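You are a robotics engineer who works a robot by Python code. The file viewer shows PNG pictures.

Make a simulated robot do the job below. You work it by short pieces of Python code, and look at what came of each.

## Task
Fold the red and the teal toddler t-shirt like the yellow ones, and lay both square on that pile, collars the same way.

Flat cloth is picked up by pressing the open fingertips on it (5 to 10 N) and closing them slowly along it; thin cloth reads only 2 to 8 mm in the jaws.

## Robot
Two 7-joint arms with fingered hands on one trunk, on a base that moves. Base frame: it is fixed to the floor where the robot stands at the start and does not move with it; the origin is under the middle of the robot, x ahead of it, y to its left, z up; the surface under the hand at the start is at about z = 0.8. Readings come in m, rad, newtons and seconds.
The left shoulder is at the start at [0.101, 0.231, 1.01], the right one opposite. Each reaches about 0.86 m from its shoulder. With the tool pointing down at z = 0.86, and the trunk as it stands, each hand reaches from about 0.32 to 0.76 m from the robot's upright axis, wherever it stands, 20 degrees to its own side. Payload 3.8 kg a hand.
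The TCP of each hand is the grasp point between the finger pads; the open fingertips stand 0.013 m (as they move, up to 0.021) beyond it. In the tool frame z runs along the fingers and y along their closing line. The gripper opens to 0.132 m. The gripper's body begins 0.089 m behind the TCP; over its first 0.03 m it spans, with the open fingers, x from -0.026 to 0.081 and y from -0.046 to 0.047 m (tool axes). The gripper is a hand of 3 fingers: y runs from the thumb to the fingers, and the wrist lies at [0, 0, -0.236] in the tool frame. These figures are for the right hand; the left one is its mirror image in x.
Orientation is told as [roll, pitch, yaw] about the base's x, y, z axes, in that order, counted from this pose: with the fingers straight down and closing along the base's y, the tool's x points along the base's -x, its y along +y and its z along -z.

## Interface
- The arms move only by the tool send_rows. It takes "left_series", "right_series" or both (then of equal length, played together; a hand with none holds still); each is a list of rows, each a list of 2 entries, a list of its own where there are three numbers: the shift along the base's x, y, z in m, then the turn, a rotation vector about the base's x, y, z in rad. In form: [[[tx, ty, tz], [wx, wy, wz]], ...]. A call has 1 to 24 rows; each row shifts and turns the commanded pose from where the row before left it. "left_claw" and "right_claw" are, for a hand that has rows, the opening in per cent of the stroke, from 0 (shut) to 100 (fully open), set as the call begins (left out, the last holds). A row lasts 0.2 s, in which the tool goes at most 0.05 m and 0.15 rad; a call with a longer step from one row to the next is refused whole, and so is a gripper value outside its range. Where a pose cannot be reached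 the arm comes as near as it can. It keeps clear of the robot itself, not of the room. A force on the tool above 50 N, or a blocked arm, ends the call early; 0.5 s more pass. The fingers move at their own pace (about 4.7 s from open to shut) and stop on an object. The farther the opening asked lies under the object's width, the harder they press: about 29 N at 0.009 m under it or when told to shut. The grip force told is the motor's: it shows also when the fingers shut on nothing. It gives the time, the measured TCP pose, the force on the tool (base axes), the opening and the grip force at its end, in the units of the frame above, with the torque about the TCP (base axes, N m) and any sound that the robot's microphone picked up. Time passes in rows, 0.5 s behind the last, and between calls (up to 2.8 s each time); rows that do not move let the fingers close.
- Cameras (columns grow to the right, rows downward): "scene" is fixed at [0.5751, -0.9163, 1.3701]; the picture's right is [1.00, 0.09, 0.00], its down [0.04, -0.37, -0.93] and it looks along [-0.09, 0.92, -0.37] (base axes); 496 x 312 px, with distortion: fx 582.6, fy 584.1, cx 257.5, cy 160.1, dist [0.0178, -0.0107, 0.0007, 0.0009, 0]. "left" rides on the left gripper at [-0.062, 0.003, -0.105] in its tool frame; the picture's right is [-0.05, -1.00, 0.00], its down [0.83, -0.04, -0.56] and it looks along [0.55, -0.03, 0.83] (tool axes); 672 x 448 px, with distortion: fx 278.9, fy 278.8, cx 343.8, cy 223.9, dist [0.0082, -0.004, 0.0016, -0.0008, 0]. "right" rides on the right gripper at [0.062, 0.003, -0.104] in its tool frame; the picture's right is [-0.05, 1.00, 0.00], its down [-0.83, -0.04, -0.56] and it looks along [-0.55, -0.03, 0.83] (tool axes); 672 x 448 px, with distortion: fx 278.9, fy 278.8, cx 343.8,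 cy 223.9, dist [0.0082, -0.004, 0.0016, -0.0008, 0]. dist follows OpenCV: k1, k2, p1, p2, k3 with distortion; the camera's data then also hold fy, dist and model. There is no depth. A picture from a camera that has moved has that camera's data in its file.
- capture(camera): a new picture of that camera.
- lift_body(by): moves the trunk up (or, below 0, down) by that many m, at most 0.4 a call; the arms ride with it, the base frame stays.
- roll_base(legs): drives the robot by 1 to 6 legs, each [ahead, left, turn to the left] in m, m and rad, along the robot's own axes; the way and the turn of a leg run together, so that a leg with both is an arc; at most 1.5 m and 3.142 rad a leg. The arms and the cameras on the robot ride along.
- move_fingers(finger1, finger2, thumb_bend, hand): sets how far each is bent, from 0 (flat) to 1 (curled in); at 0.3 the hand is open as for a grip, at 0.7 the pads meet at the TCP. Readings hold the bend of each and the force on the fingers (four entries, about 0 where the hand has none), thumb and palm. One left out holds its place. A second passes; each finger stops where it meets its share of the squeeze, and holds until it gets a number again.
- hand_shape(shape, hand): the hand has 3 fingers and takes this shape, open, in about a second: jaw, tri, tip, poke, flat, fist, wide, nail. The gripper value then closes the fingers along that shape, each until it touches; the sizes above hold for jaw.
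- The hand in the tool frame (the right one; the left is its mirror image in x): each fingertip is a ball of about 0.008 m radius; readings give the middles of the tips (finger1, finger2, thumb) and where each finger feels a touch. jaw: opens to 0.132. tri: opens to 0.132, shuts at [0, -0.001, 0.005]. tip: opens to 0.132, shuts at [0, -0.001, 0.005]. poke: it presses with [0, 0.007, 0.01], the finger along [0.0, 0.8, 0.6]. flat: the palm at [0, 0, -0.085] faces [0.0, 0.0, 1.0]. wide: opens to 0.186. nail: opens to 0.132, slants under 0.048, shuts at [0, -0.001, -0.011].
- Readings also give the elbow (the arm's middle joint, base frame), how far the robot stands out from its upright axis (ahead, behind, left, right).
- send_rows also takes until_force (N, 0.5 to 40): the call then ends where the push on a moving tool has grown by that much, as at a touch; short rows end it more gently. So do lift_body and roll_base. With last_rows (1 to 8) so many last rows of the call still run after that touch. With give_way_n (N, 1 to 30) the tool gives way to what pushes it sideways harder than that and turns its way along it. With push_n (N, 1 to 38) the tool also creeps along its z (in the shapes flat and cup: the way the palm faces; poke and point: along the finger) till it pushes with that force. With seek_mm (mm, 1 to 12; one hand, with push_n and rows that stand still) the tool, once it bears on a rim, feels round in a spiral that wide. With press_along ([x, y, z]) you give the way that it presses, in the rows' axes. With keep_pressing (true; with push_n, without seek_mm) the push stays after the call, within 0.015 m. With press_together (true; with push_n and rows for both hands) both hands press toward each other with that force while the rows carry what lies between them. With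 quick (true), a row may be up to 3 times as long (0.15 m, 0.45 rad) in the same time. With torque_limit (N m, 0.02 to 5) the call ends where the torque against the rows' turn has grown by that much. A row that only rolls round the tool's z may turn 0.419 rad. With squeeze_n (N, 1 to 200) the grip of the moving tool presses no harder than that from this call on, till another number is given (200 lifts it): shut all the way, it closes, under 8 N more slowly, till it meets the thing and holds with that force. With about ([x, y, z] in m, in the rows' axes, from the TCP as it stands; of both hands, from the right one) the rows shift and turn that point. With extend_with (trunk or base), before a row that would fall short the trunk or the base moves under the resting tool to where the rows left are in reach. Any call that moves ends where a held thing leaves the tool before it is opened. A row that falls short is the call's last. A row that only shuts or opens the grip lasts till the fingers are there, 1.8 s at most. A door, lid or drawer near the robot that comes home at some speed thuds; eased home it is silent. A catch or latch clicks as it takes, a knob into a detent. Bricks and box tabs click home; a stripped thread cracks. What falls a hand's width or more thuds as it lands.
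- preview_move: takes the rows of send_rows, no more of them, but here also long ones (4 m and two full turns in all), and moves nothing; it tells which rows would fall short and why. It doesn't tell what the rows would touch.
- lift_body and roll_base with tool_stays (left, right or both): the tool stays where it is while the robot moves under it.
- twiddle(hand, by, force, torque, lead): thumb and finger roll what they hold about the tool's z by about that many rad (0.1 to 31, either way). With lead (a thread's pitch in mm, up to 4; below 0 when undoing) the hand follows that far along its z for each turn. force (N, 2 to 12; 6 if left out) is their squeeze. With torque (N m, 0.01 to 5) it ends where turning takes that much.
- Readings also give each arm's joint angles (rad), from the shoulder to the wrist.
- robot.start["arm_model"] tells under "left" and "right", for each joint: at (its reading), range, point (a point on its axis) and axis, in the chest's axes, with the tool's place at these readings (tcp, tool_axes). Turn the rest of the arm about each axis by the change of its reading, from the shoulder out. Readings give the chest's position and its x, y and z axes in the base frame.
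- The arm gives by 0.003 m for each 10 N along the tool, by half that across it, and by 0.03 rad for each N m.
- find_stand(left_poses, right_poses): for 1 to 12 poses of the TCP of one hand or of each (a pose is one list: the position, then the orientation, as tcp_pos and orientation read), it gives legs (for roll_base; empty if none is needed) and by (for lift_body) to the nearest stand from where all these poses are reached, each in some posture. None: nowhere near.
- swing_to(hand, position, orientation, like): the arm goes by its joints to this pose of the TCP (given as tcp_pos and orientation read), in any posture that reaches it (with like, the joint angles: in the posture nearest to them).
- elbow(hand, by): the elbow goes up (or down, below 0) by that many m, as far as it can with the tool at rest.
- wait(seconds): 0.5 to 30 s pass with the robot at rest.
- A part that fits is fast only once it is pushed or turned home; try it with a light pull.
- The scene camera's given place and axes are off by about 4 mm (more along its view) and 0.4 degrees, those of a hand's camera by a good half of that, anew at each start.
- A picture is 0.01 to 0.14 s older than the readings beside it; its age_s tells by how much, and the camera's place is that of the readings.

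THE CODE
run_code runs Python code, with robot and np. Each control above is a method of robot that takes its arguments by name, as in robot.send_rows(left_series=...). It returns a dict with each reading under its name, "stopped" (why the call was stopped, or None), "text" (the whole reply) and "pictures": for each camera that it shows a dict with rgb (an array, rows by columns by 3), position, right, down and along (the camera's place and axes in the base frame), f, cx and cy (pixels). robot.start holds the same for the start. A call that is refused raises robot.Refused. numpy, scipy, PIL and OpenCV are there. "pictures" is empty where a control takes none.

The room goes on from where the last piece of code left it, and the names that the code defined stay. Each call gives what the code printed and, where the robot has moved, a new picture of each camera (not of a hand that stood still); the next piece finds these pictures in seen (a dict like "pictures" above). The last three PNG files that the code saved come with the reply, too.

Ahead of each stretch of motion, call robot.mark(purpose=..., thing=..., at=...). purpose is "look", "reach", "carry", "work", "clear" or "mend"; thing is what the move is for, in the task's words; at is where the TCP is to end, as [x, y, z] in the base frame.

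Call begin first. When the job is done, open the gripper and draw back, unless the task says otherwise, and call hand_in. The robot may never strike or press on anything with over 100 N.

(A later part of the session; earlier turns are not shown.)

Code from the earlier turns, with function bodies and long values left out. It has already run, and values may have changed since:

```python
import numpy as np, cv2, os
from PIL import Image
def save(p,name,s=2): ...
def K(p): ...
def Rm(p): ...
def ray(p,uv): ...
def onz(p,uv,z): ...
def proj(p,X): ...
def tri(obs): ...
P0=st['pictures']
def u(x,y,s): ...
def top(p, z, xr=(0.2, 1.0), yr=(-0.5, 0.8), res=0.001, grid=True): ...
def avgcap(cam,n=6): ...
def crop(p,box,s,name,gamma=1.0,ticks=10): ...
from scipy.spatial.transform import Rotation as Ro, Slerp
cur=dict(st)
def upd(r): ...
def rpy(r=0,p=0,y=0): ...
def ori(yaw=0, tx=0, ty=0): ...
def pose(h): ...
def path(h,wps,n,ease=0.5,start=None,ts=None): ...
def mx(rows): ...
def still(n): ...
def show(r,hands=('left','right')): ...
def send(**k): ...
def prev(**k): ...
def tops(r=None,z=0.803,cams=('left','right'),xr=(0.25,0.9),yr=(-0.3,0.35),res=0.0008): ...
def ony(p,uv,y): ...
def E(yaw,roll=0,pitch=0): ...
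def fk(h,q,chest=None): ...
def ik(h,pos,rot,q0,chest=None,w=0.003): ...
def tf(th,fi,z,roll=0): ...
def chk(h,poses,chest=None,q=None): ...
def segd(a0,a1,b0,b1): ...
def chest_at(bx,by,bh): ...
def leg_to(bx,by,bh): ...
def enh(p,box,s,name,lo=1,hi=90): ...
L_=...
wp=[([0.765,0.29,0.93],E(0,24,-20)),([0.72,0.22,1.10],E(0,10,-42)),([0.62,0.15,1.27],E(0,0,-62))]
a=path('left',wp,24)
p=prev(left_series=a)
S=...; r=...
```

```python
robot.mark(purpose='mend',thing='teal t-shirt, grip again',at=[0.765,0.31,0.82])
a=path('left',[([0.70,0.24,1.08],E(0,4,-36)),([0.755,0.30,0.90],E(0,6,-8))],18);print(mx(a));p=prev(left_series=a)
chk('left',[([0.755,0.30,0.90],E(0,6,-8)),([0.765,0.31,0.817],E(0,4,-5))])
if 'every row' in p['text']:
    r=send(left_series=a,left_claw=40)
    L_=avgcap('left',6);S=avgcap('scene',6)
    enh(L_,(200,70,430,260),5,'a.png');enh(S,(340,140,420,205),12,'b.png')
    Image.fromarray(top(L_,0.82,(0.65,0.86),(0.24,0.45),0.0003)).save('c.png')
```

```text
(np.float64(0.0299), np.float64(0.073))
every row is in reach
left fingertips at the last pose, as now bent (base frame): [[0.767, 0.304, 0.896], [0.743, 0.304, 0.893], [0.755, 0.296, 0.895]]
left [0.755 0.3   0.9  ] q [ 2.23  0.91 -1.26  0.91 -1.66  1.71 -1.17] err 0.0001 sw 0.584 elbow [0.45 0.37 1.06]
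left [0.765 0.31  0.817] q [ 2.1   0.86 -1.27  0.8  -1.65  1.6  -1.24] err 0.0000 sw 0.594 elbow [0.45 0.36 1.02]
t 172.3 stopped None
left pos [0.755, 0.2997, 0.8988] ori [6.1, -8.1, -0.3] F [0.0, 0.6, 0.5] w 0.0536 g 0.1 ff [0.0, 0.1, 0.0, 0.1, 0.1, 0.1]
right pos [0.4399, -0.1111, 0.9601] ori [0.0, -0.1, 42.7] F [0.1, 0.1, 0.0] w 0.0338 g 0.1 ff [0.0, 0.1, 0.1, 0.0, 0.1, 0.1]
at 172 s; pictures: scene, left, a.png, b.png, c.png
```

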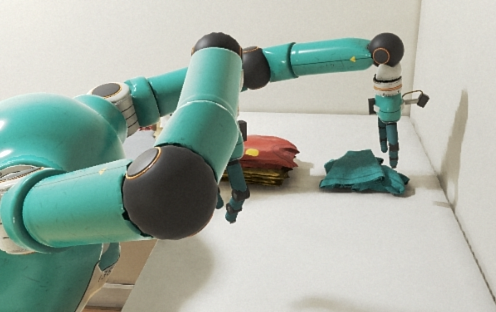

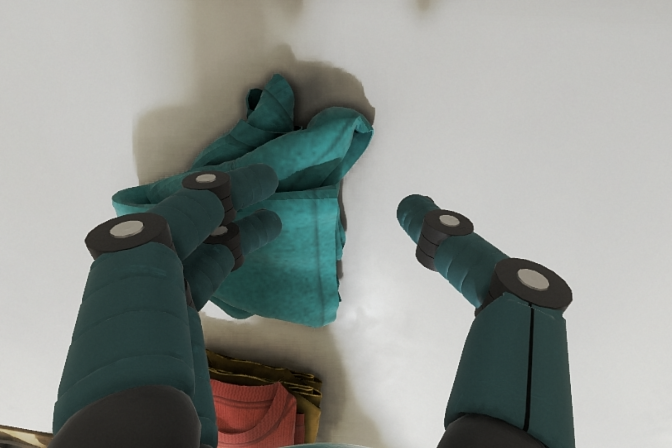

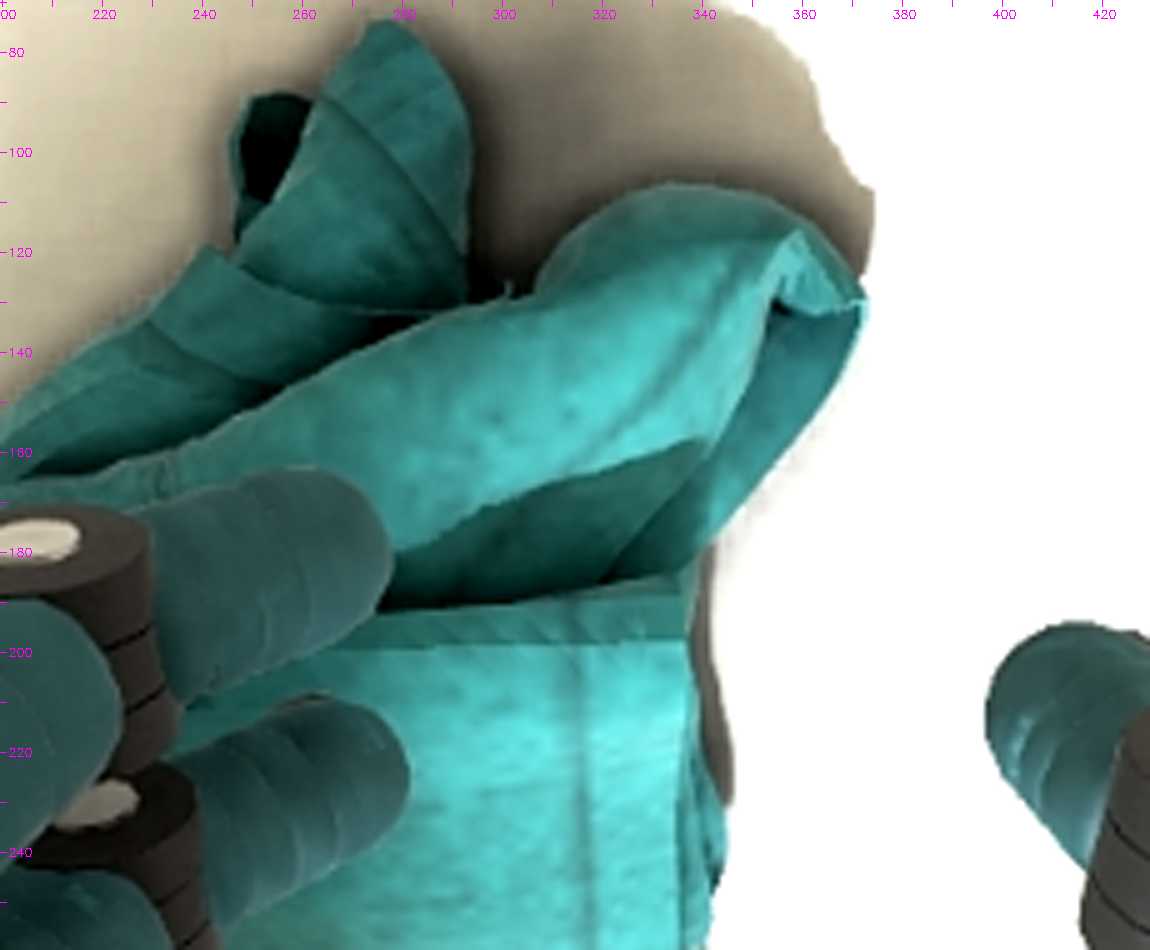

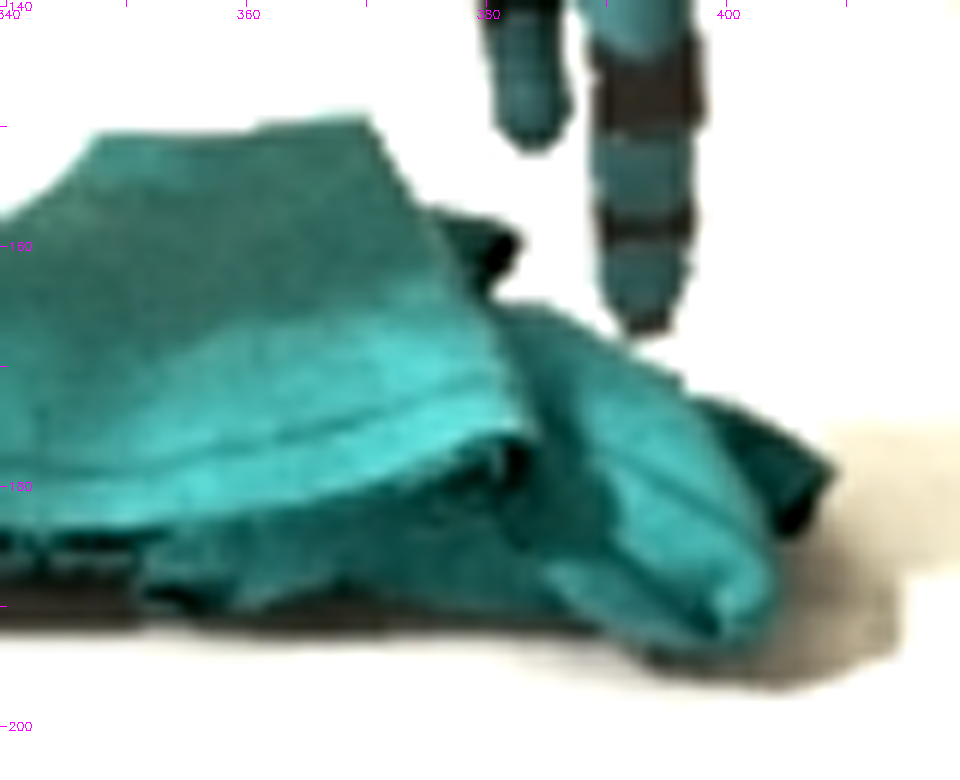

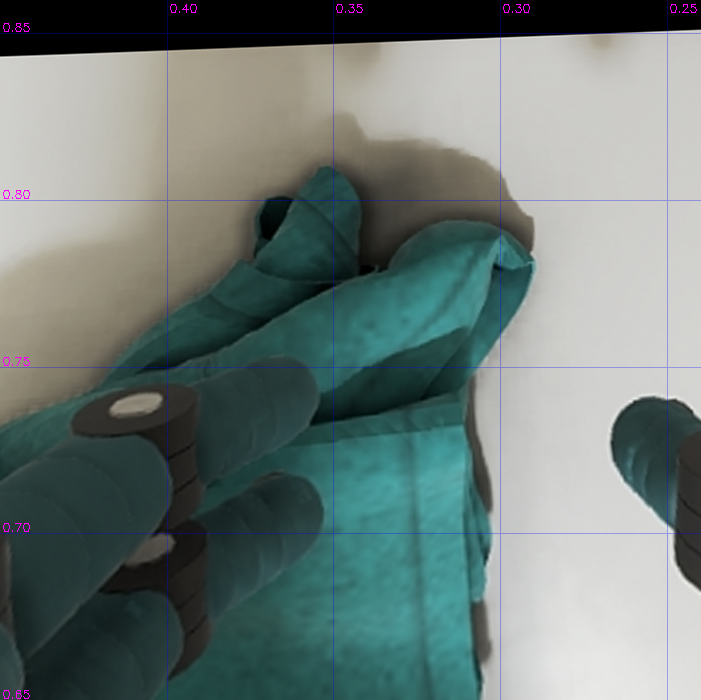

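```python
o=Ro.from_euler('y',-7,degrees=True)*E(25,6)
gp=np.array([0.777,0.301,0.8225])
chk('left',[(gp,o),(gp-[0,0,0.008],o)])
a=path('left',[(gp+[0,-0.003,0.04],o),(gp,o)],8);p=prev(left_series=a)
if 'every row' in p['text']:
    r=send(left_series=a,left_claw=31)
    r=send(left_series=still(6),push_n=7);print(r['left_moment'],r['left_joint angles'])
    rows=[[[-0.0011,0.0023,0],[0,0,0]] for i in range(7)]+still(3)
    r=send(left_series=rows,push_n=7,left_claw=0,squeeze_n=16);print(r['left_fingertips'])
    L_=avgcap('left',3);enh(L_,(220,100,460,320),4,'a.png')
```

```text
left [0.777 0.301 0.822] q [ 2.16  0.77 -1.35  0.64 -1.62  1.6  -0.87] err 0.0000 sw 0.607 elbow [0.47 0.33 1.03]
left [0.777 0.301 0.814] q [ 2.14  0.77 -1.35  0.65 -1.62  1.59 -0.86] err 0.0000 sw 0.607 elbow [0.47 0.33 1.03]
every row is in reach
left fingertips at the last pose, as now bent (base frame): [[0.773, 0.337, 0.821], [0.751, 0.327, 0.818], [0.792, 0.269, 0.817]]
t 174.2 stopped None
left pos [0.7772, 0.3012, 0.8225] ori [3.0, -6.5, 25.7] F [-0.2, 0.3, 1.1] w 0.04 g 0.0 ff [0.0, 0.0, 0.1, 0.1, 0.0, 0.0]
right pos [0.4399, -0.1111, 0.96] ori [0.0, -0.1, 42.7] F [0.2, -0.1, -0.1] w 0.0338 g 0.1 ff [0.0, 0.0, 0.0, 0.0, 0.0, 0.0]
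t 175.8 stopped None
left pos [0.7774, 0.3015, 0.8169] ori [3.2, -6.5, 25.7] F [-0.9, 0.2, 5.0] w 0.041 g 0.1 ff [0.0, 0.0, 0.1, 0.1, 0.0, 0.1]
right pos [0.4393, -0.1114, 0.9603] ori [0.0, -0.2, 42.7] F [0.0, 0.0, -0.1] w 0.0338 g 0.0 ff [0.0, 0.0, 0.1, 0.1, 0.1, 0.0]
[0.09, 0.16, 0.04] [2.147, 0.761, -1.346, 0.63, -1.625, 1.59, -0.859]
t 178.3 stopped None
left pos [0.7694, 0.3183, 0.8176] ori [3.1, -6.5, 25.6] F [-0.1, 1.1, 5.8] w 0.0 g 15.8 ff [0.0, 0.0, 0.0, 0.0, 0.0, 0.0]
right pos [0.4395, -0.1113, 0.9603] ori [0.0, -0.2, 42.7] F [0.0, -0.1, 0.0] w 0.0338 g 0.0 ff [0.0, 0.0, 0.0, 0.1, 0.0, 0.1]
[[-0.0113, 0.0081, 0.0066], [0.0125, 0.0091, 0.0047], [0.0002, -0.0069, 0.0051]]
at 178 s; pictures: scene, left, a.png
```

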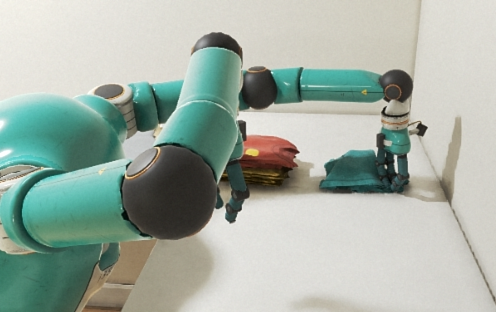

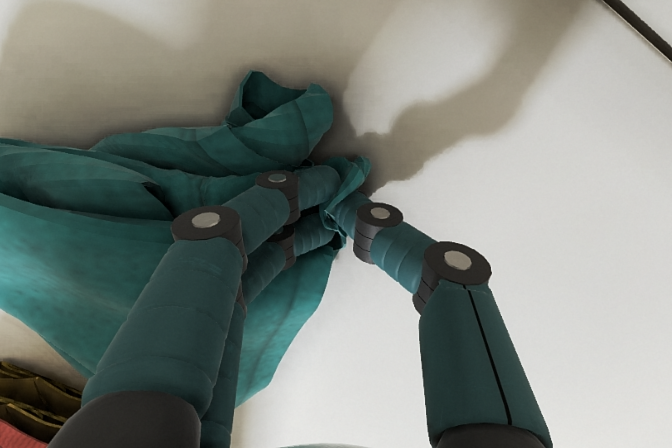

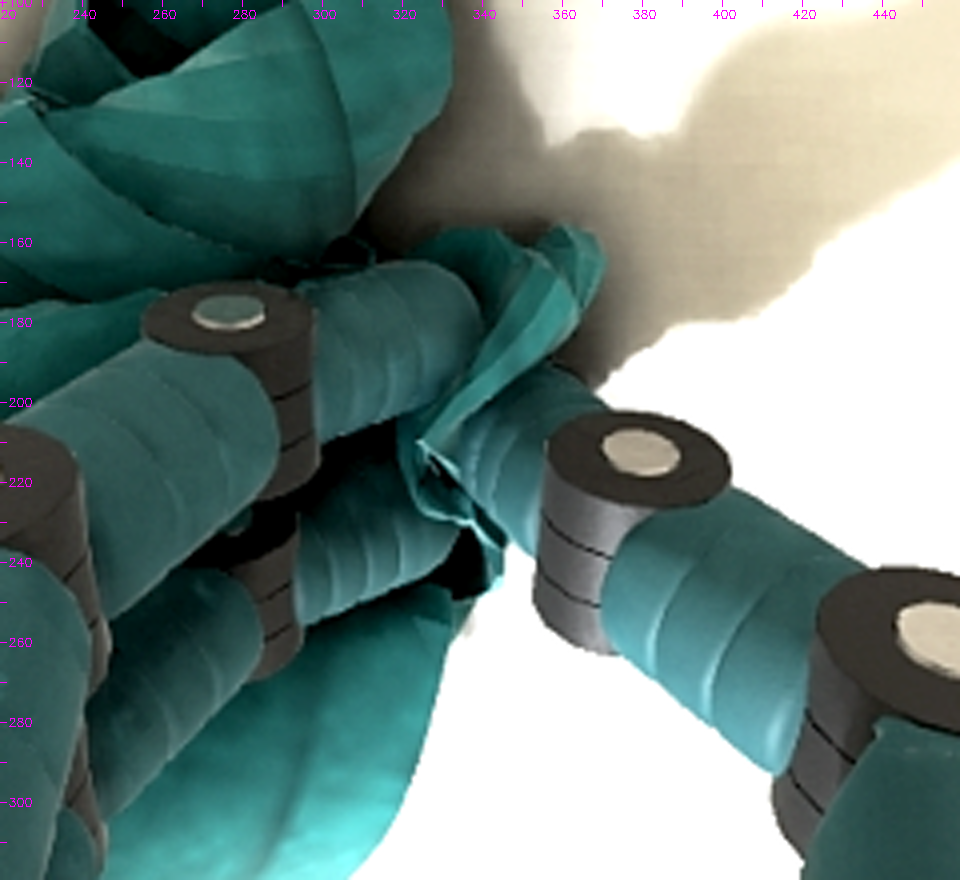

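```python
robot.mark(purpose='carry',thing='teal t-shirt, lift it open',at=[0.64,0.13,1.28])
wp=[([0.762,0.305,0.93],E(18,3,-18)),([0.73,0.23,1.11],E(8,2,-42)),([0.64,0.13,1.28],E(0,0,-62))]
a=path('left',wp,24);print(mx(a));p=prev(left_series=a)
if 'every row' in p['text']:
    r=send(left_series=a);print(r['left_fingertips'])
    S=avgcap('scene');crop(S,(220,0,440,280),3,'b.png',0.7)
```

```text
(np.float64(0.0287), np.float64(0.065))
every row is in reach
left fingertips at the last pose, as now bent (base frame): [[0.652, 0.138, 1.284], [0.639, 0.139, 1.264], [0.645, 0.124, 1.275]]
t 183.7 stopped None
left pos [0.6401, 0.1292, 1.2772] ori [0.2, -61.9, -0.3] F [0.3, 0.3, -0.5] w 0.0 g 15.9 ff [0.0, 0.1, 0.0, 0.0, 0.0, 0.1]
right pos [0.4398, -0.1113, 0.9601] ori [0.0, -0.1, 42.7] F [0.0, 0.0, -0.1] w 0.0338 g 0.1 ff [0.0, 0.0, 0.0, 0.1, 0.0, 0.0]
[[-0.0121, 0.0067, 0.0073], [0.0128, 0.0079, 0.0047], [0.0006, -0.0051, 0.0046]]
at 184 s; pictures: scene, left, b.png
```

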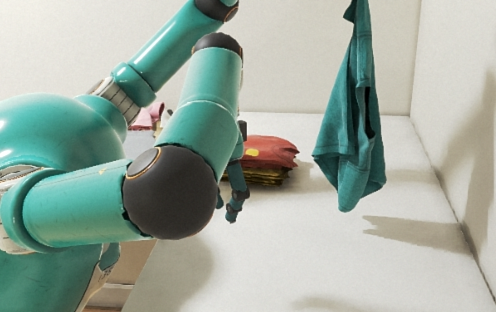

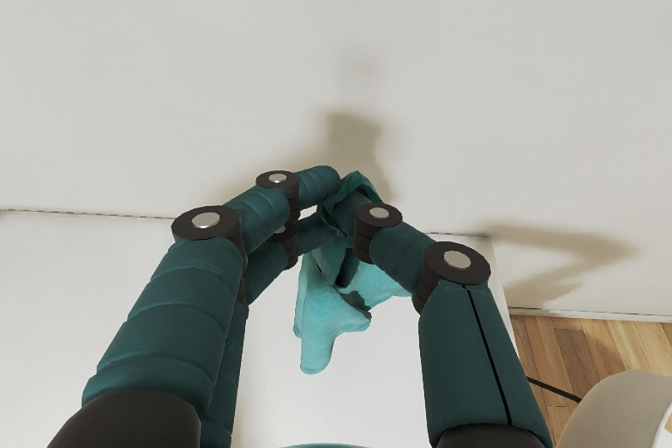

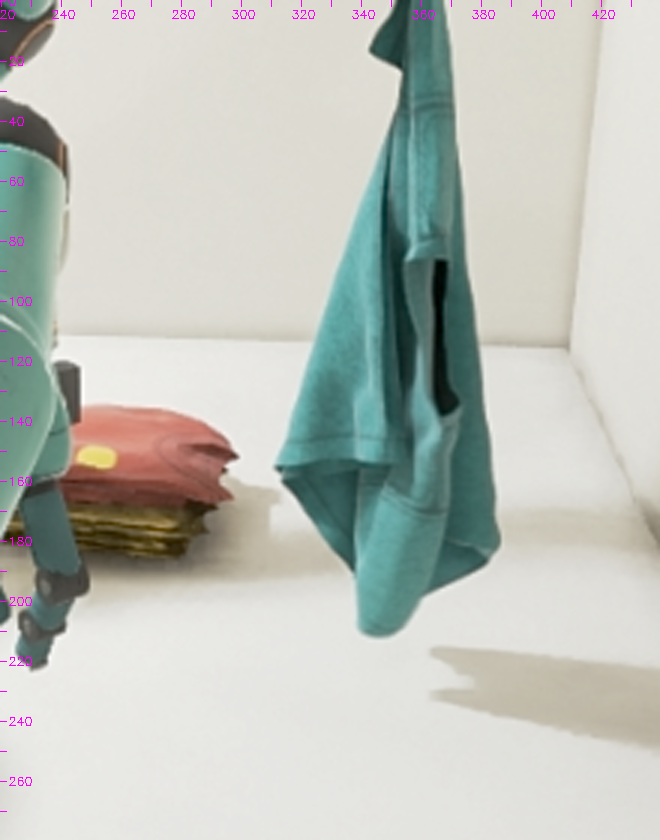

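```python
S=avgcap('scene',12);L_=avgcap('left',6)
enh(S,(325,65,395,150),12,'a.png');enh(S,(305,130,395,220),10,'b.png');enh(L_,(270,160,430,390),4,'c.png')
```

```text
at 187 s; pictures: a.png, b.png, c.png
```

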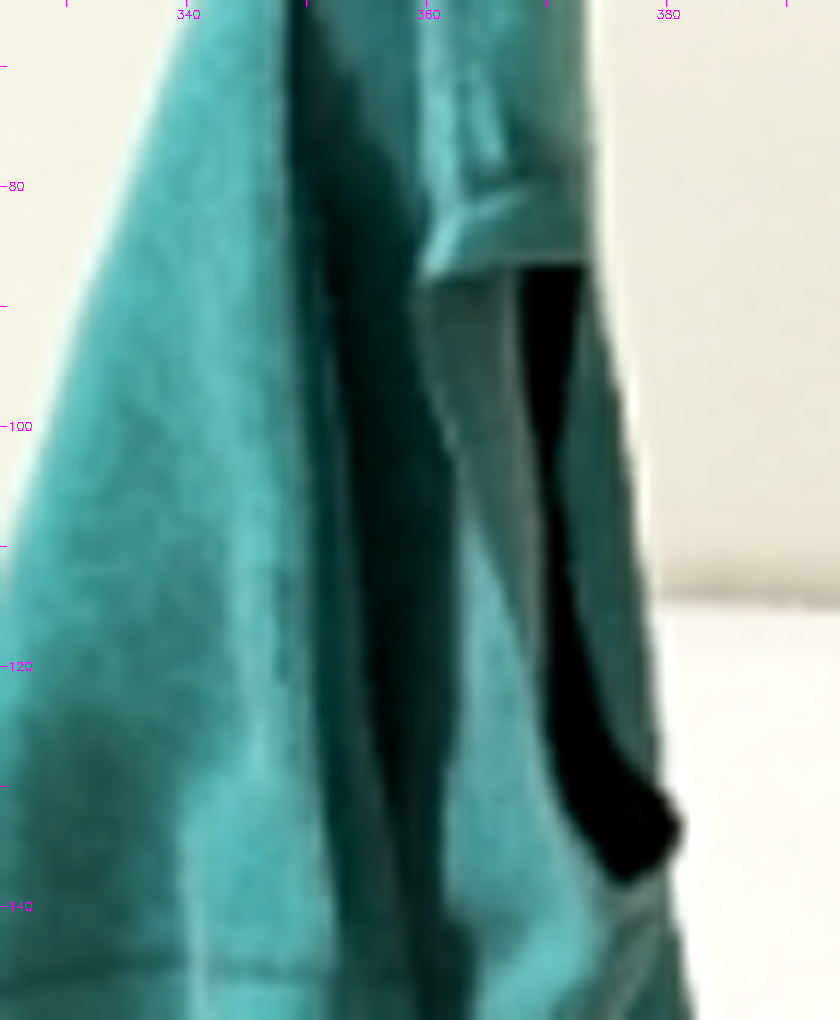

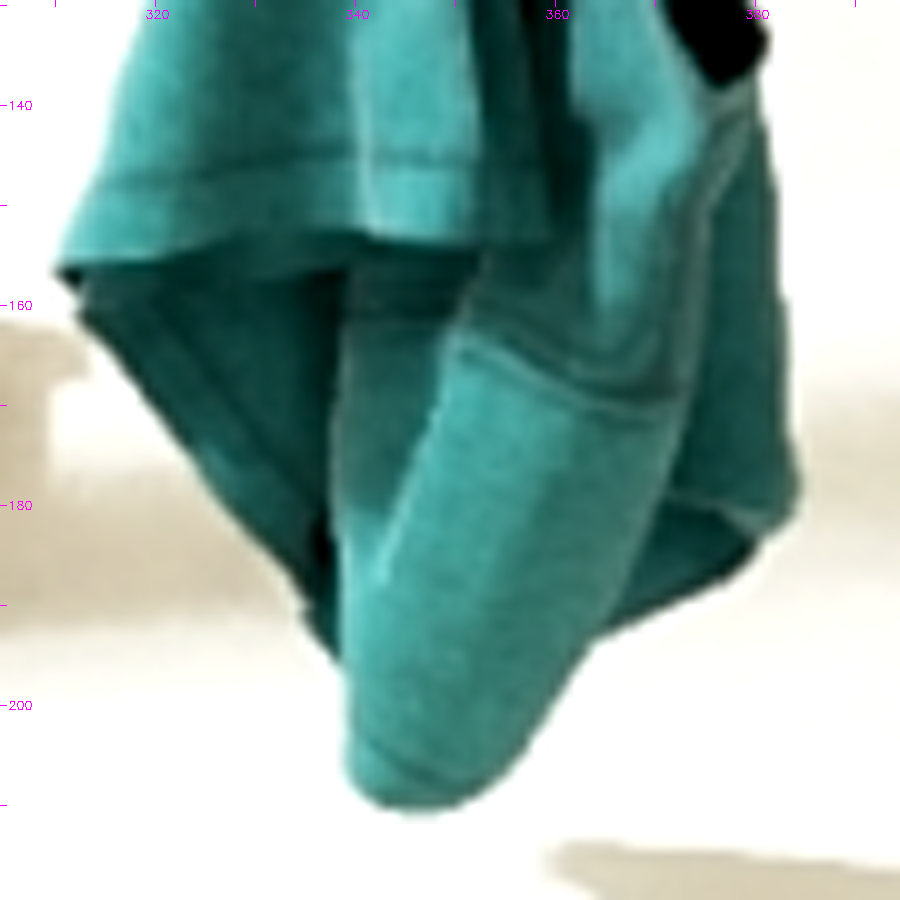

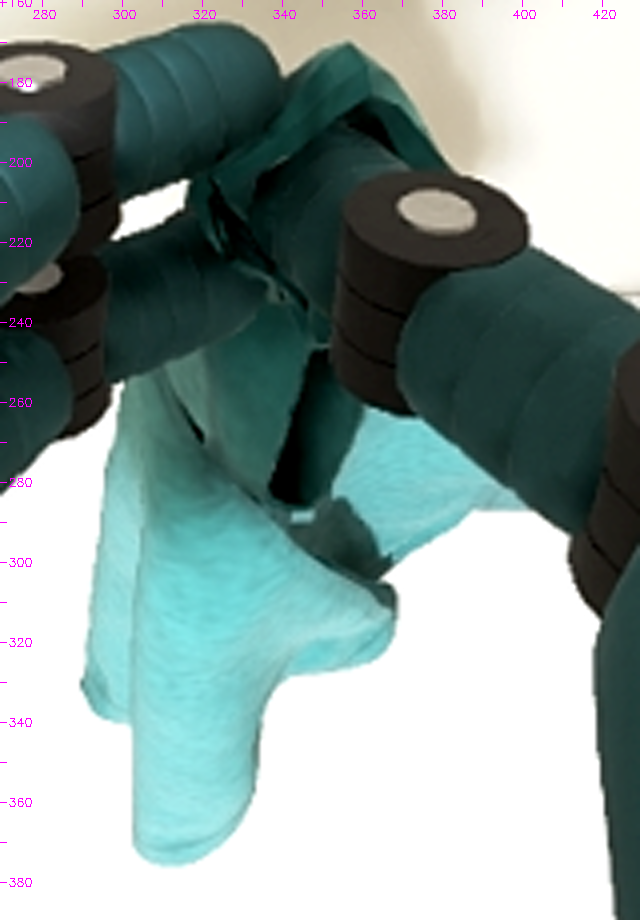

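```python
def Rx(a): return Ro.from_euler('x',a,degrees=True)
def Ry(a): return Ro.from_euler('y',a,degrees=True)
def Rz(a): return Ro.from_euler('z',a,degrees=True)
robot.mark(purpose='reach',thing='teal t-shirt, other cuff',at=[0.635,0.08,0.88])
tr=([0.615,-0.07,0.90],Rx(45)*E(90))
tl=([0.64,0.13,1.32],Rz(-25)*Ry(-66))
chk('right',[tr,([0.635,0.09,0.88],Rx(45)*E(90))]);chk('left',[tl])
b=path('right',[tr],14);a=path('left',[tl],14);print(mx(b));p=prev(left_series=a,right_series=b)
if 'every row' in p['text']:
    r=send(left_series=a,right_series=b,right_claw=50)
```

```text
right [ 0.615 -0.07   0.9  ] q [ 1.71  1.36 -0.82  1.8   2.1  -1.16 -2.24] err 0.0001 sw 0.431 elbow [ 0.42 -0.45  1.  ]
right [0.635 0.09  0.88 ] q [ 1.91  0.94 -1.    1.62  1.84 -1.07 -2.01] err 0.0000 sw 0.470 elbow [ 0.5  -0.33  0.98]
left [0.64 0.13 1.32] q [ 2.68  1.12 -0.91  1.46 -1.66  1.43 -1.02] err 0.0000 sw 0.501 elbow [0.36 0.4  1.19]
(np.float64(0.0173), np.float64(0.103))
every row is in reach
left fingertips at the last pose, as now bent (base frame): [[0.653, 0.132, 1.328], [0.643, 0.138, 1.307], [0.642, 0.124, 1.318]]
right fingertips at the last pose, as now bent (base frame): [[0.59, -0.075, 0.888], [0.59, -0.058, 0.905], [0.64, -0.067, 0.897]]
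t 190.1 stopped None
left pos [0.6399, 0.1303, 1.3203] ori [0.3, -65.9, -25.1] F [0.2, 0.2, -0.3] w 0.0 g 16.1 ff [0.0, 0.0, 0.0, 0.0, 0.0, 0.1]
right pos [0.616, -0.07, 0.9004] ori [0.0, -45.1, 90.0] F [-1.3, 1.0, -0.5] w 0.0648 g 0.1 ff [0.1, 0.0, 0.0, 0.0, 0.0, 0.1]
at 190 s; pictures: scene, right, left
```

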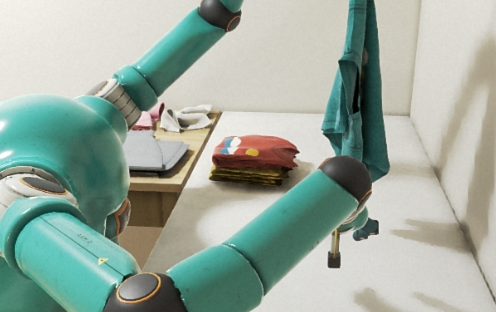

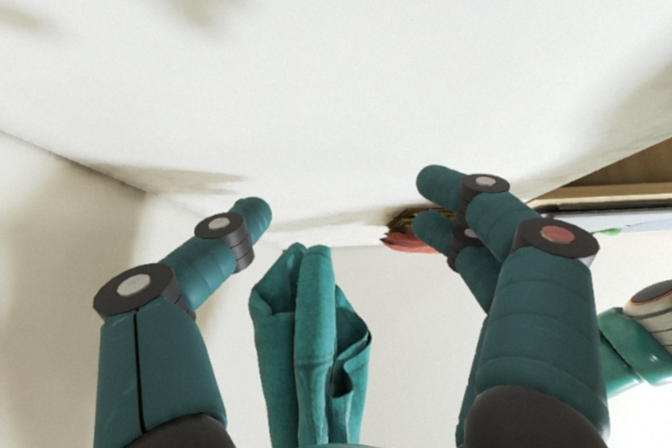

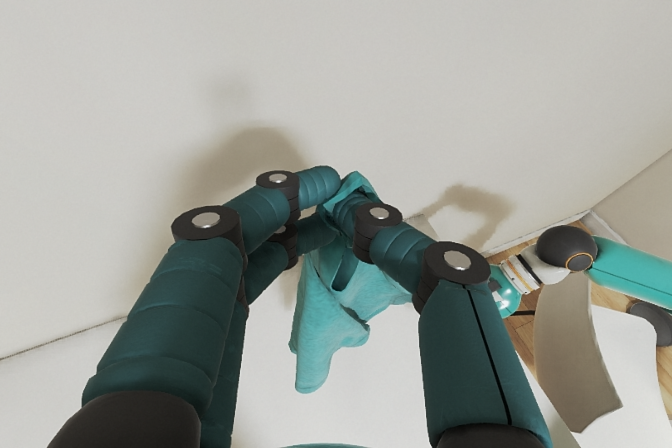

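```python
S_old=dict(S);S_old['position']=np.array(S['position'])+[0,0.001,0.043]
R_=avgcap('right',6);L_=avgcap('left',4);S=avgcap('scene',8)
enh(R_,(235,225,390,448),4,'a.png');enh(S,(305,10,400,190),6,'b.png')
crop(L_,(480,200,672,448),4,'c.png')
print(tri([(S_old,(346,210)),(R_,(318,246))]),tri([(S_old,(368,170)),(R_,(312,362))]))
print(cur['right_elbow'])
```

```text
(array([0.65182944, 0.12577047, 0.89352835]), [array([0.1, 0. ]), array([0.3, 0. ])]) (array([0.66834686, 0.07848165, 1.00178684]), [array([-8.2, -1.2]), array([-16.6,  -0. ])])
[0.4201, -0.4552, 1.0092]
at 190 s; pictures: a.png, b.png, c.png
```

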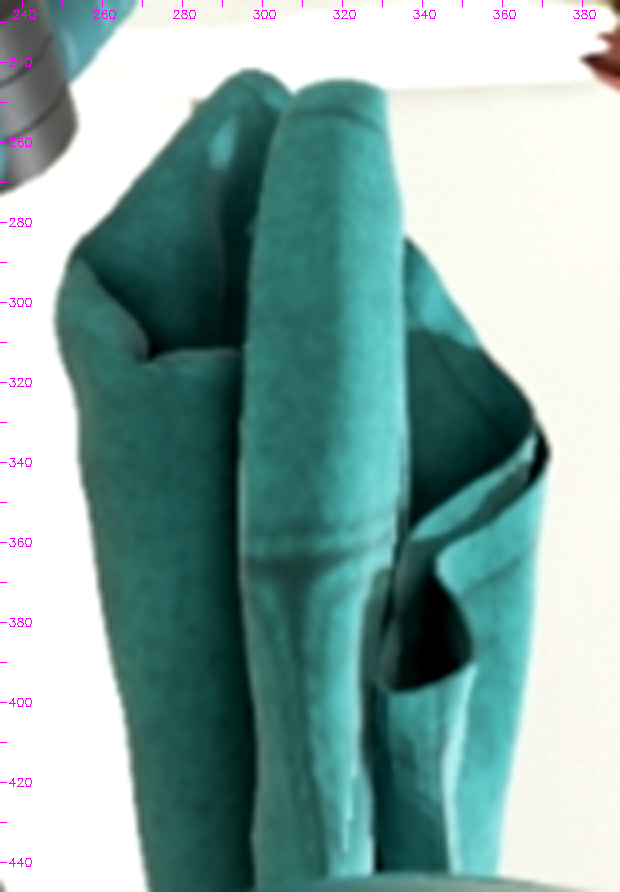

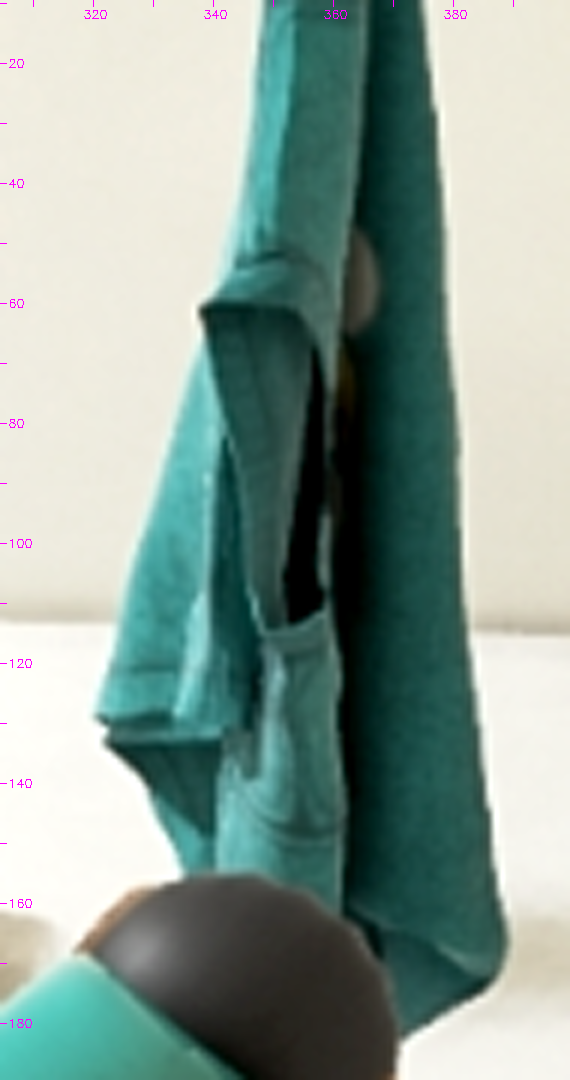

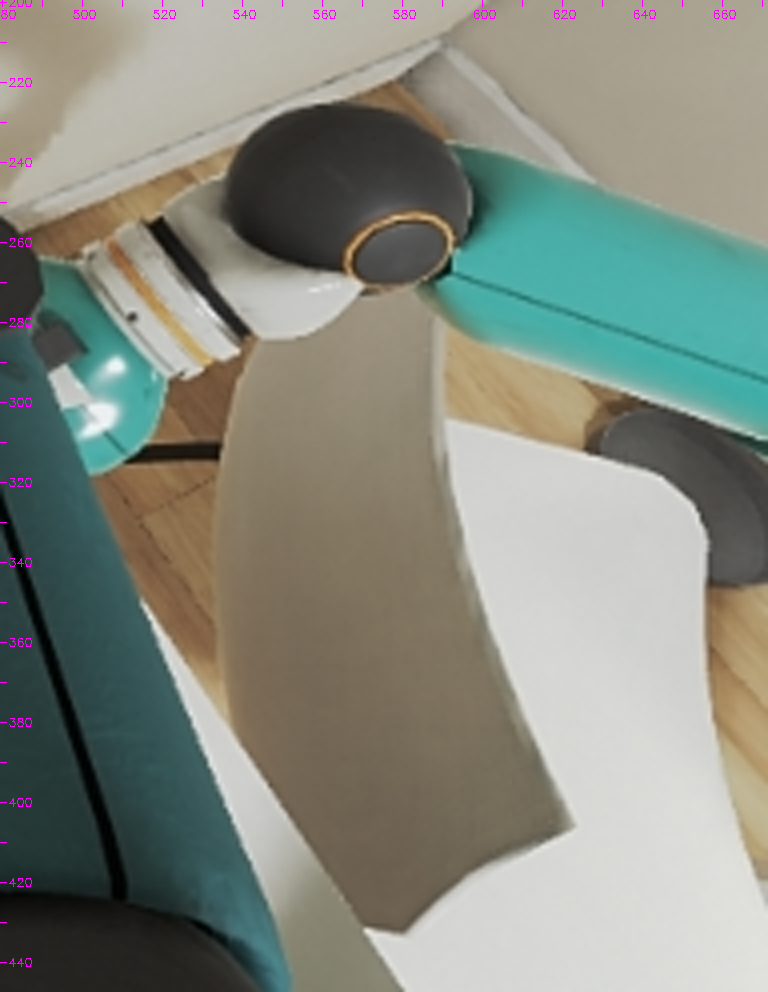

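```python
R_a=R_
b=path('right',[([0.647,0.05,0.92],Rx(48)*E(90))],7);p=prev(right_series=b)
if 'every row' in p['text']:
    r=send(right_series=b)
    R_=avgcap('right',6);L_=avgcap('left',4)
    enh(R_,(235,150,420,448),3,'a.png')
```

```text
every row is in reach
right fingertips at the last pose, as now bent (base frame): [[0.605, 0.045, 0.908], [0.605, 0.062, 0.925], [0.688, 0.053, 0.917]]
t 192.3 stopped None
left pos [0.6401, 0.1305, 1.3197] ori [0.3, -65.9, -25.1] F [0.3, 0.4, -0.5] w 0.0 g 15.9 ff [0.0, 0.1, 0.0, 0.1, 0.1, 0.0]
right pos [0.6465, 0.0501, 0.9196] ori [0.4, -47.7, 89.9] F [-1.3, 1.0, -0.5] w 0.0648 g 0.0 ff [0.1, 0.1, 0.0, 0.1, 0.0, 0.1]
at 192 s; pictures: scene, right, a.png
```

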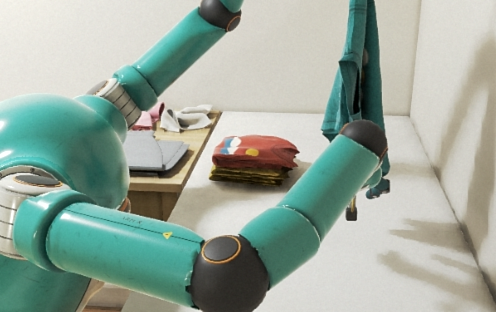

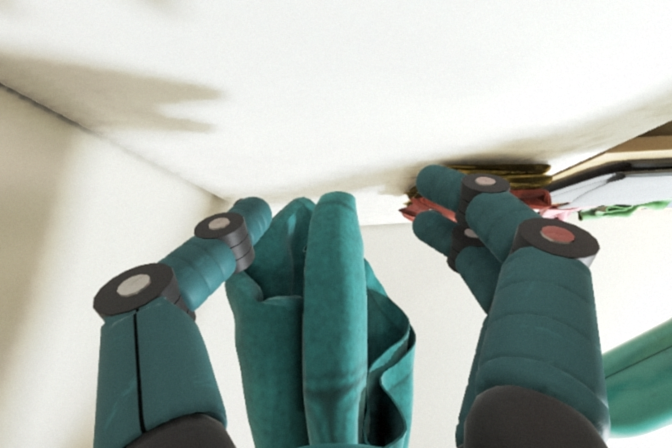

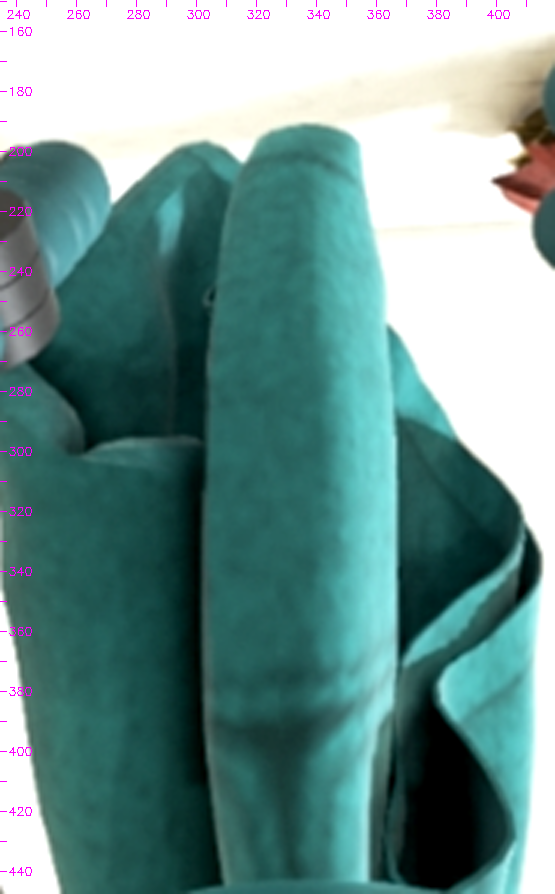

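```python
print('tip',tri([(R_a,(318,244.5)),(R_,(335,191))]))
print('stitch',tri([(R_a,(317,252)),(R_,(335,202))]))
print('seam',tri([(R_a,(312,365)),(R_,(328,394))]))
print('hemlow',tri([(R_a,(297,242)),(R_,(303,197))]))
print('hem corner?',tri([(R_a,(337,397)),(R_,(385,448))]))
print('widths',ray(R_,(303,340)),ray(R_,(367,340)))
```

```text
tip (array([0.65334521, 0.1300766 , 0.8908655 ]), [array([-0.6, -0.3]), array([1. , 0.5])])
stitch (array([0.65376857, 0.12578904, 0.89999448]), [array([-0.3, -0.2]), array([0.6, 0.3])])
seam (array([0.65633754, 0.08009551, 1.00622037]), [array([-2.8,  1.4]), array([ 5.1, -2.8])])
hemlow (array([0.68719073, 0.18282717, 0.88010103]), [array([0.3, 0. ]), array([-0.4, -0.1])])
hem corner? (array([0.63230047, 0.07845682, 1.0309591 ]), [array([-0.2,  0.2]), array([ 0.3, -0.4])])
widths [0.17382072 0.95659001 0.23392713] [-0.03554611  0.96894593  0.24470444]
at 192 s; pictures: none, as the robot has not moved
```

```python
b=path('right',[([0.654,0.140,0.923],Rx(48)*E(90))],7);p=prev(right_series=b)
if 'every row' in p['text']:
    r=send(right_series=b,right_claw=36)
    R_=avgcap('right',3);enh(R_,(220,100,460,400),3,'a.png')
    robot.mark(purpose='work',thing='teal t-shirt, pinch the other cuff',at=[0.654,0.142,0.923])
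    r=send(right_series=still(1),right_claw=0,squeeze_n=16);print(r['right_fingertips'])
```

```text
every row is in reach
right fingertips at the last pose, as now bent (base frame): [[0.613, 0.135, 0.911], [0.613, 0.151, 0.929], [0.696, 0.142, 0.921]]
t 194.2 stopped None
left pos [0.64, 0.1305, 1.3198] ori [0.3, -65.9, -25.2] F [0.4, 0.3, -0.4] w 0.0 g 16.4 ff [0.0, 0.0, 0.1, 0.1, 0.0, 0.1]
right pos [0.6537, 0.1397, 0.924] ori [-0.2, -48.3, 89.9] F [-1.1, 0.8, -0.4] w 0.0475 g 0.0 ff [0.0, 0.1, 0.0, 0.0, 0.0, 0.0]
t 196.7 stopped None
left pos [0.6402, 0.1306, 1.3196] ori [0.3, -65.9, -25.1] F [0.4, 0.3, -0.7] w 0.0 g 16.0 ff [0.0, 0.0, 0.0, 0.0, 0.0, 0.0]
right pos [0.6539, 0.1394, 0.9235] ori [-0.2, -48.3, 89.9] F [-1.3, 0.7, -0.4] w 0.0 g 16.0 ff [0.0, 0.1, 0.0, 0.1, 0.0, 0.1]
[[0.0126, 0.0046, 0.0062], [-0.0114, 0.0042, 0.0059], [-0.0001, -0.007, 0.0052]]
at 197 s; pictures: scene, right, a.png
```

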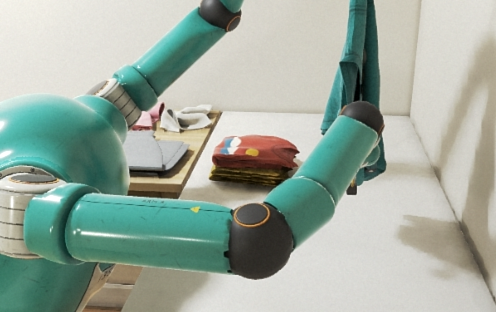

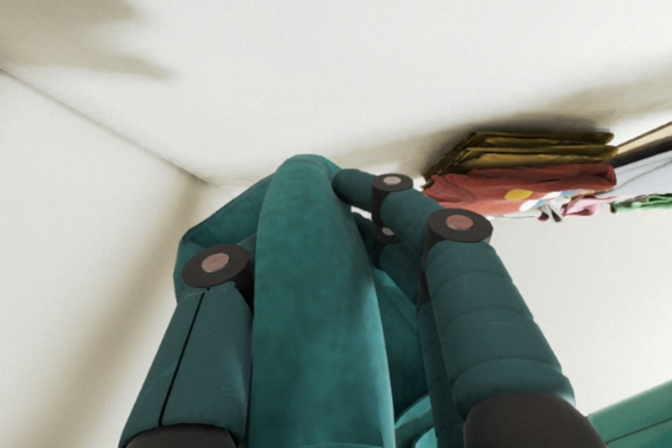

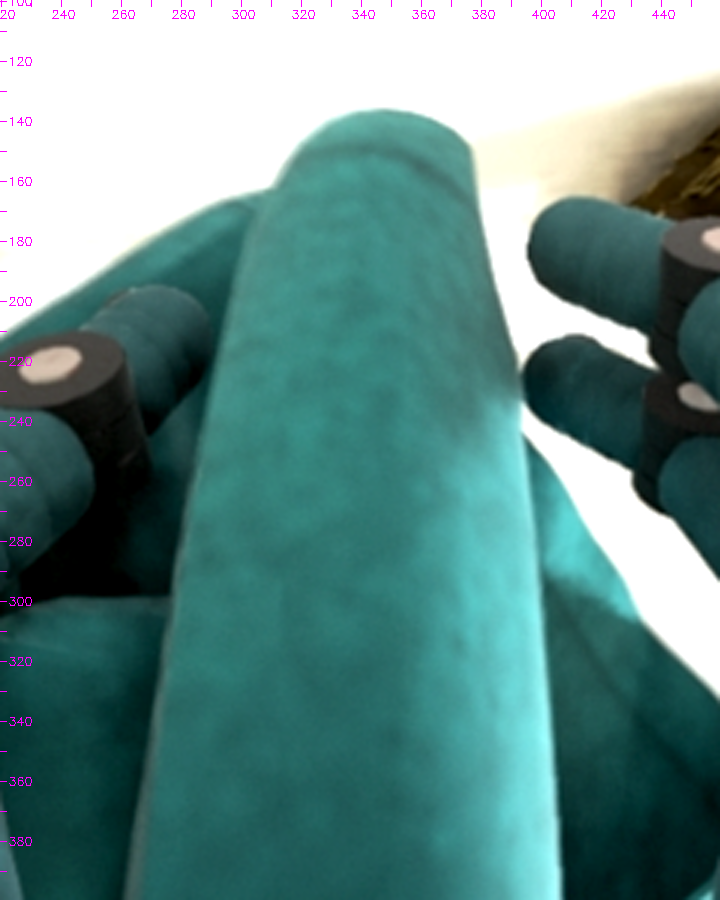

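```python
pl,ol=pose('left');pr,orr=pose('right')
def pair(c,ang,d):
    v=np.array([0,np.sin(np.radians(ang)),np.cos(np.radians(ang))])*d/2
    return np.array(c)+v,np.array(c)-v
W=[((0.62,0.10,1.14),30,0.37),((0.57,0.065,1.16),60,0.37),((0.50,0.04,1.17),90,0.385)]
OL=[Rz(-50)*Ry(-64),Rz(-72)*Ry(-58),Rz(-90)*Ry(-50)]
OR=[Rx(36)*E(90),Ry(-10)*Rx(25)*E(90),Ry(-18)*Rx(15)*E(90)]
lw=[(pair(*w)[0],o) for w,o in zip(W,OL)];rw=[(pair(*w)[1],o) for w,o in zip(W,OR)]
chk('left',lw);chk('right',rw)
ts=[0.33,0.66,1]
a=path('left',lw,24,ts=ts);b=path('right',rw,24,ts=ts);print(mx(a),mx(b));p=prev(left_series=a,right_series=b)
```

```text
left [0.62  0.192 1.3  ] q [ 2.44  1.22 -0.61  1.29 -1.28  1.5  -1.59] err 0.0000 sw 0.530 elbow [0.37 0.44 1.14]
left [0.57  0.225 1.252] q [ 2.31  1.25 -0.48  1.2  -1.    1.75 -1.92] err 0.0000 sw 0.545 elbow [0.37 0.46 1.12]
left [0.5   0.232 1.17 ] q [ 2.06  1.34 -0.38  1.45 -0.77  1.85 -2.06] err 0.0000 sw 0.504 elbow [0.35 0.49 1.07]
right [0.62  0.008 0.98 ] q [ 2.14  1.12 -1.    1.62  2.02 -1.36 -1.99] err 0.0000 sw 0.470 elbow [ 0.48 -0.37  1.06]
right [ 0.57  -0.095  1.068] q [ 2.33  1.34 -0.93  1.77  2.05 -1.64 -1.96] err 0.0000 sw 0.440 elbow [ 0.42 -0.42  1.11]
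right [ 0.5   -0.152  1.17 ] q [ 2.65  1.36 -0.89  1.72  2.09 -2.   -1.87] err 0.0000 sw 0.449 elbow [ 0.39 -0.42  1.17]
(np.float64(0.0138), np.float64(0.065)) (np.float64(0.0243), np.float64(0.042))
every row is in reach
left fingertips at the last pose, as now bent (base frame): [[0.507, 0.219, 1.175], [0.508, 0.236, 1.158], [0.495, 0.229, 1.167]]
right fingertips at the last pose, as now bent (base frame): [[0.499, -0.163, 1.16], [0.497, -0.139, 1.166], [0.508, -0.151, 1.167]]
at 198 s; pictures: scene
```

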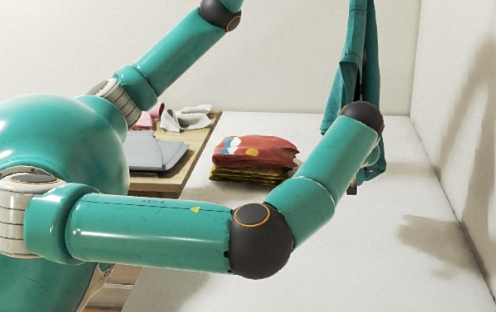

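```python
robot.mark(purpose='carry',thing='teal t-shirt, spread it out',at=[0.5,0.232,1.17])
OR=[Rx(38)*E(90),Ry(-12)*Rx(30)*E(90),Ry(-22)*Rx(24)*E(90)]
rw=[(pair(*w)[1],o) for w,o in zip(W,OR)]
a=path('left',lw,24,ts=ts);b=path('right',rw,24,ts=ts);p=prev(left_series=a,right_series=b)
if 'every row' in p['text']:
    r=send(left_series=a,right_series=b);print(r['left_fingertips'],r['right_fingertips'],r['right_joint angles'])
```

```text
every row is in reach
left fingertips at the last pose, as now bent (base frame): [[0.507, 0.219, 1.175], [0.508, 0.236, 1.158], [0.495, 0.229, 1.167]]
right fingertips at the last pose, as now bent (base frame): [[0.5, -0.161, 1.159], [0.497, -0.139, 1.168], [0.508, -0.15, 1.168]]
t 202.8 stopped None
left pos [0.5002, 0.2323, 1.1704] ori [0.0, -49.9, -90.2] F [0.5, -0.3, 0.2] w 0.0 g 16.0 ff [0.1, 0.0, 0.0, 0.1, 0.0, 0.0]
right pos [0.5005, -0.1524, 1.1696] ori [-23.8, -22.1, 99.8] F [0.1, -1.2, 0.2] w 0.0 g 16.6 ff [0.0, 0.1, 0.0, 0.0, 0.0, 0.0]
[[-0.0121, 0.0066, 0.0058], [0.012, 0.007, 0.0037], [0.0006, -0.0051, 0.0046]] [[0.0126, 0.0046, 0.0062], [-0.0114, 0.0042, 0.0059], [-0.0001, -0.007, 0.0052]] [2.552, 1.475, -0.806, 1.81, 2.117, -1.829, -1.932]
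at 203 s; pictures: scene, right, left
```

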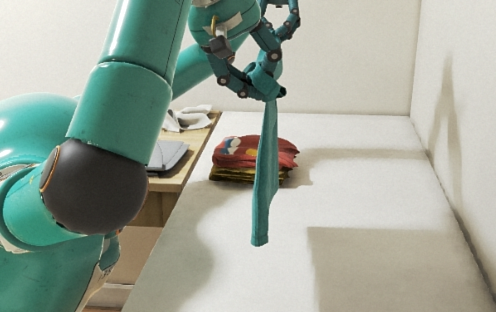

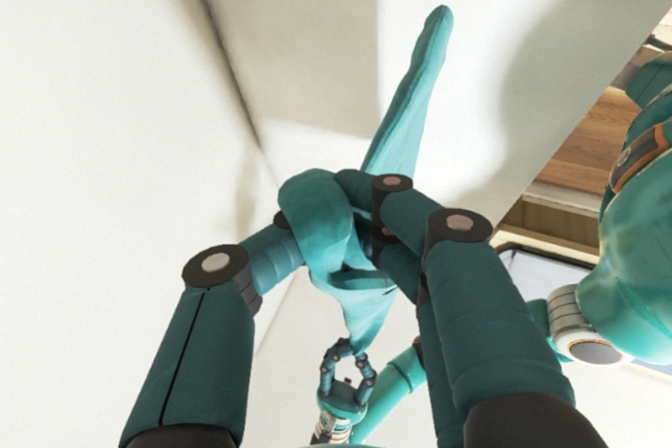

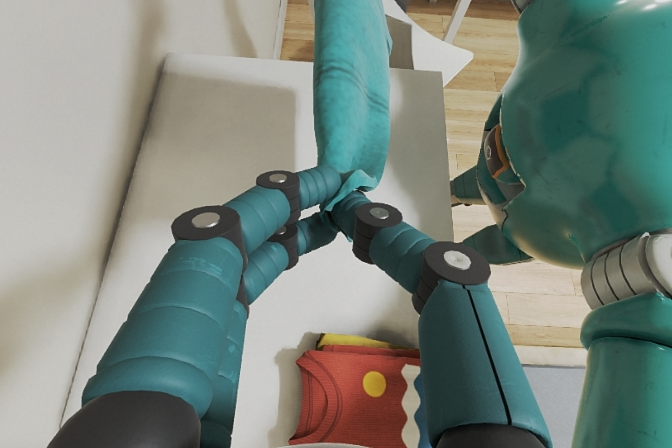

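```python
R_=avgcap('right',4);L_=avgcap('left',4);S=avgcap('scene',8)
enh(R_,(260,0,470,420),2,'a.png');enh(S,(220,20,320,260),4,'b.png')
print(tri([(S,(259,246)),(R_,(443,6))]))
```

```text
(array([ 0.5014337 , -0.13406201,  0.91122552]), [array([-1.2,  0.2]), array([-2.1,  0.4])])
at 204 s; pictures: a.png, b.png
```

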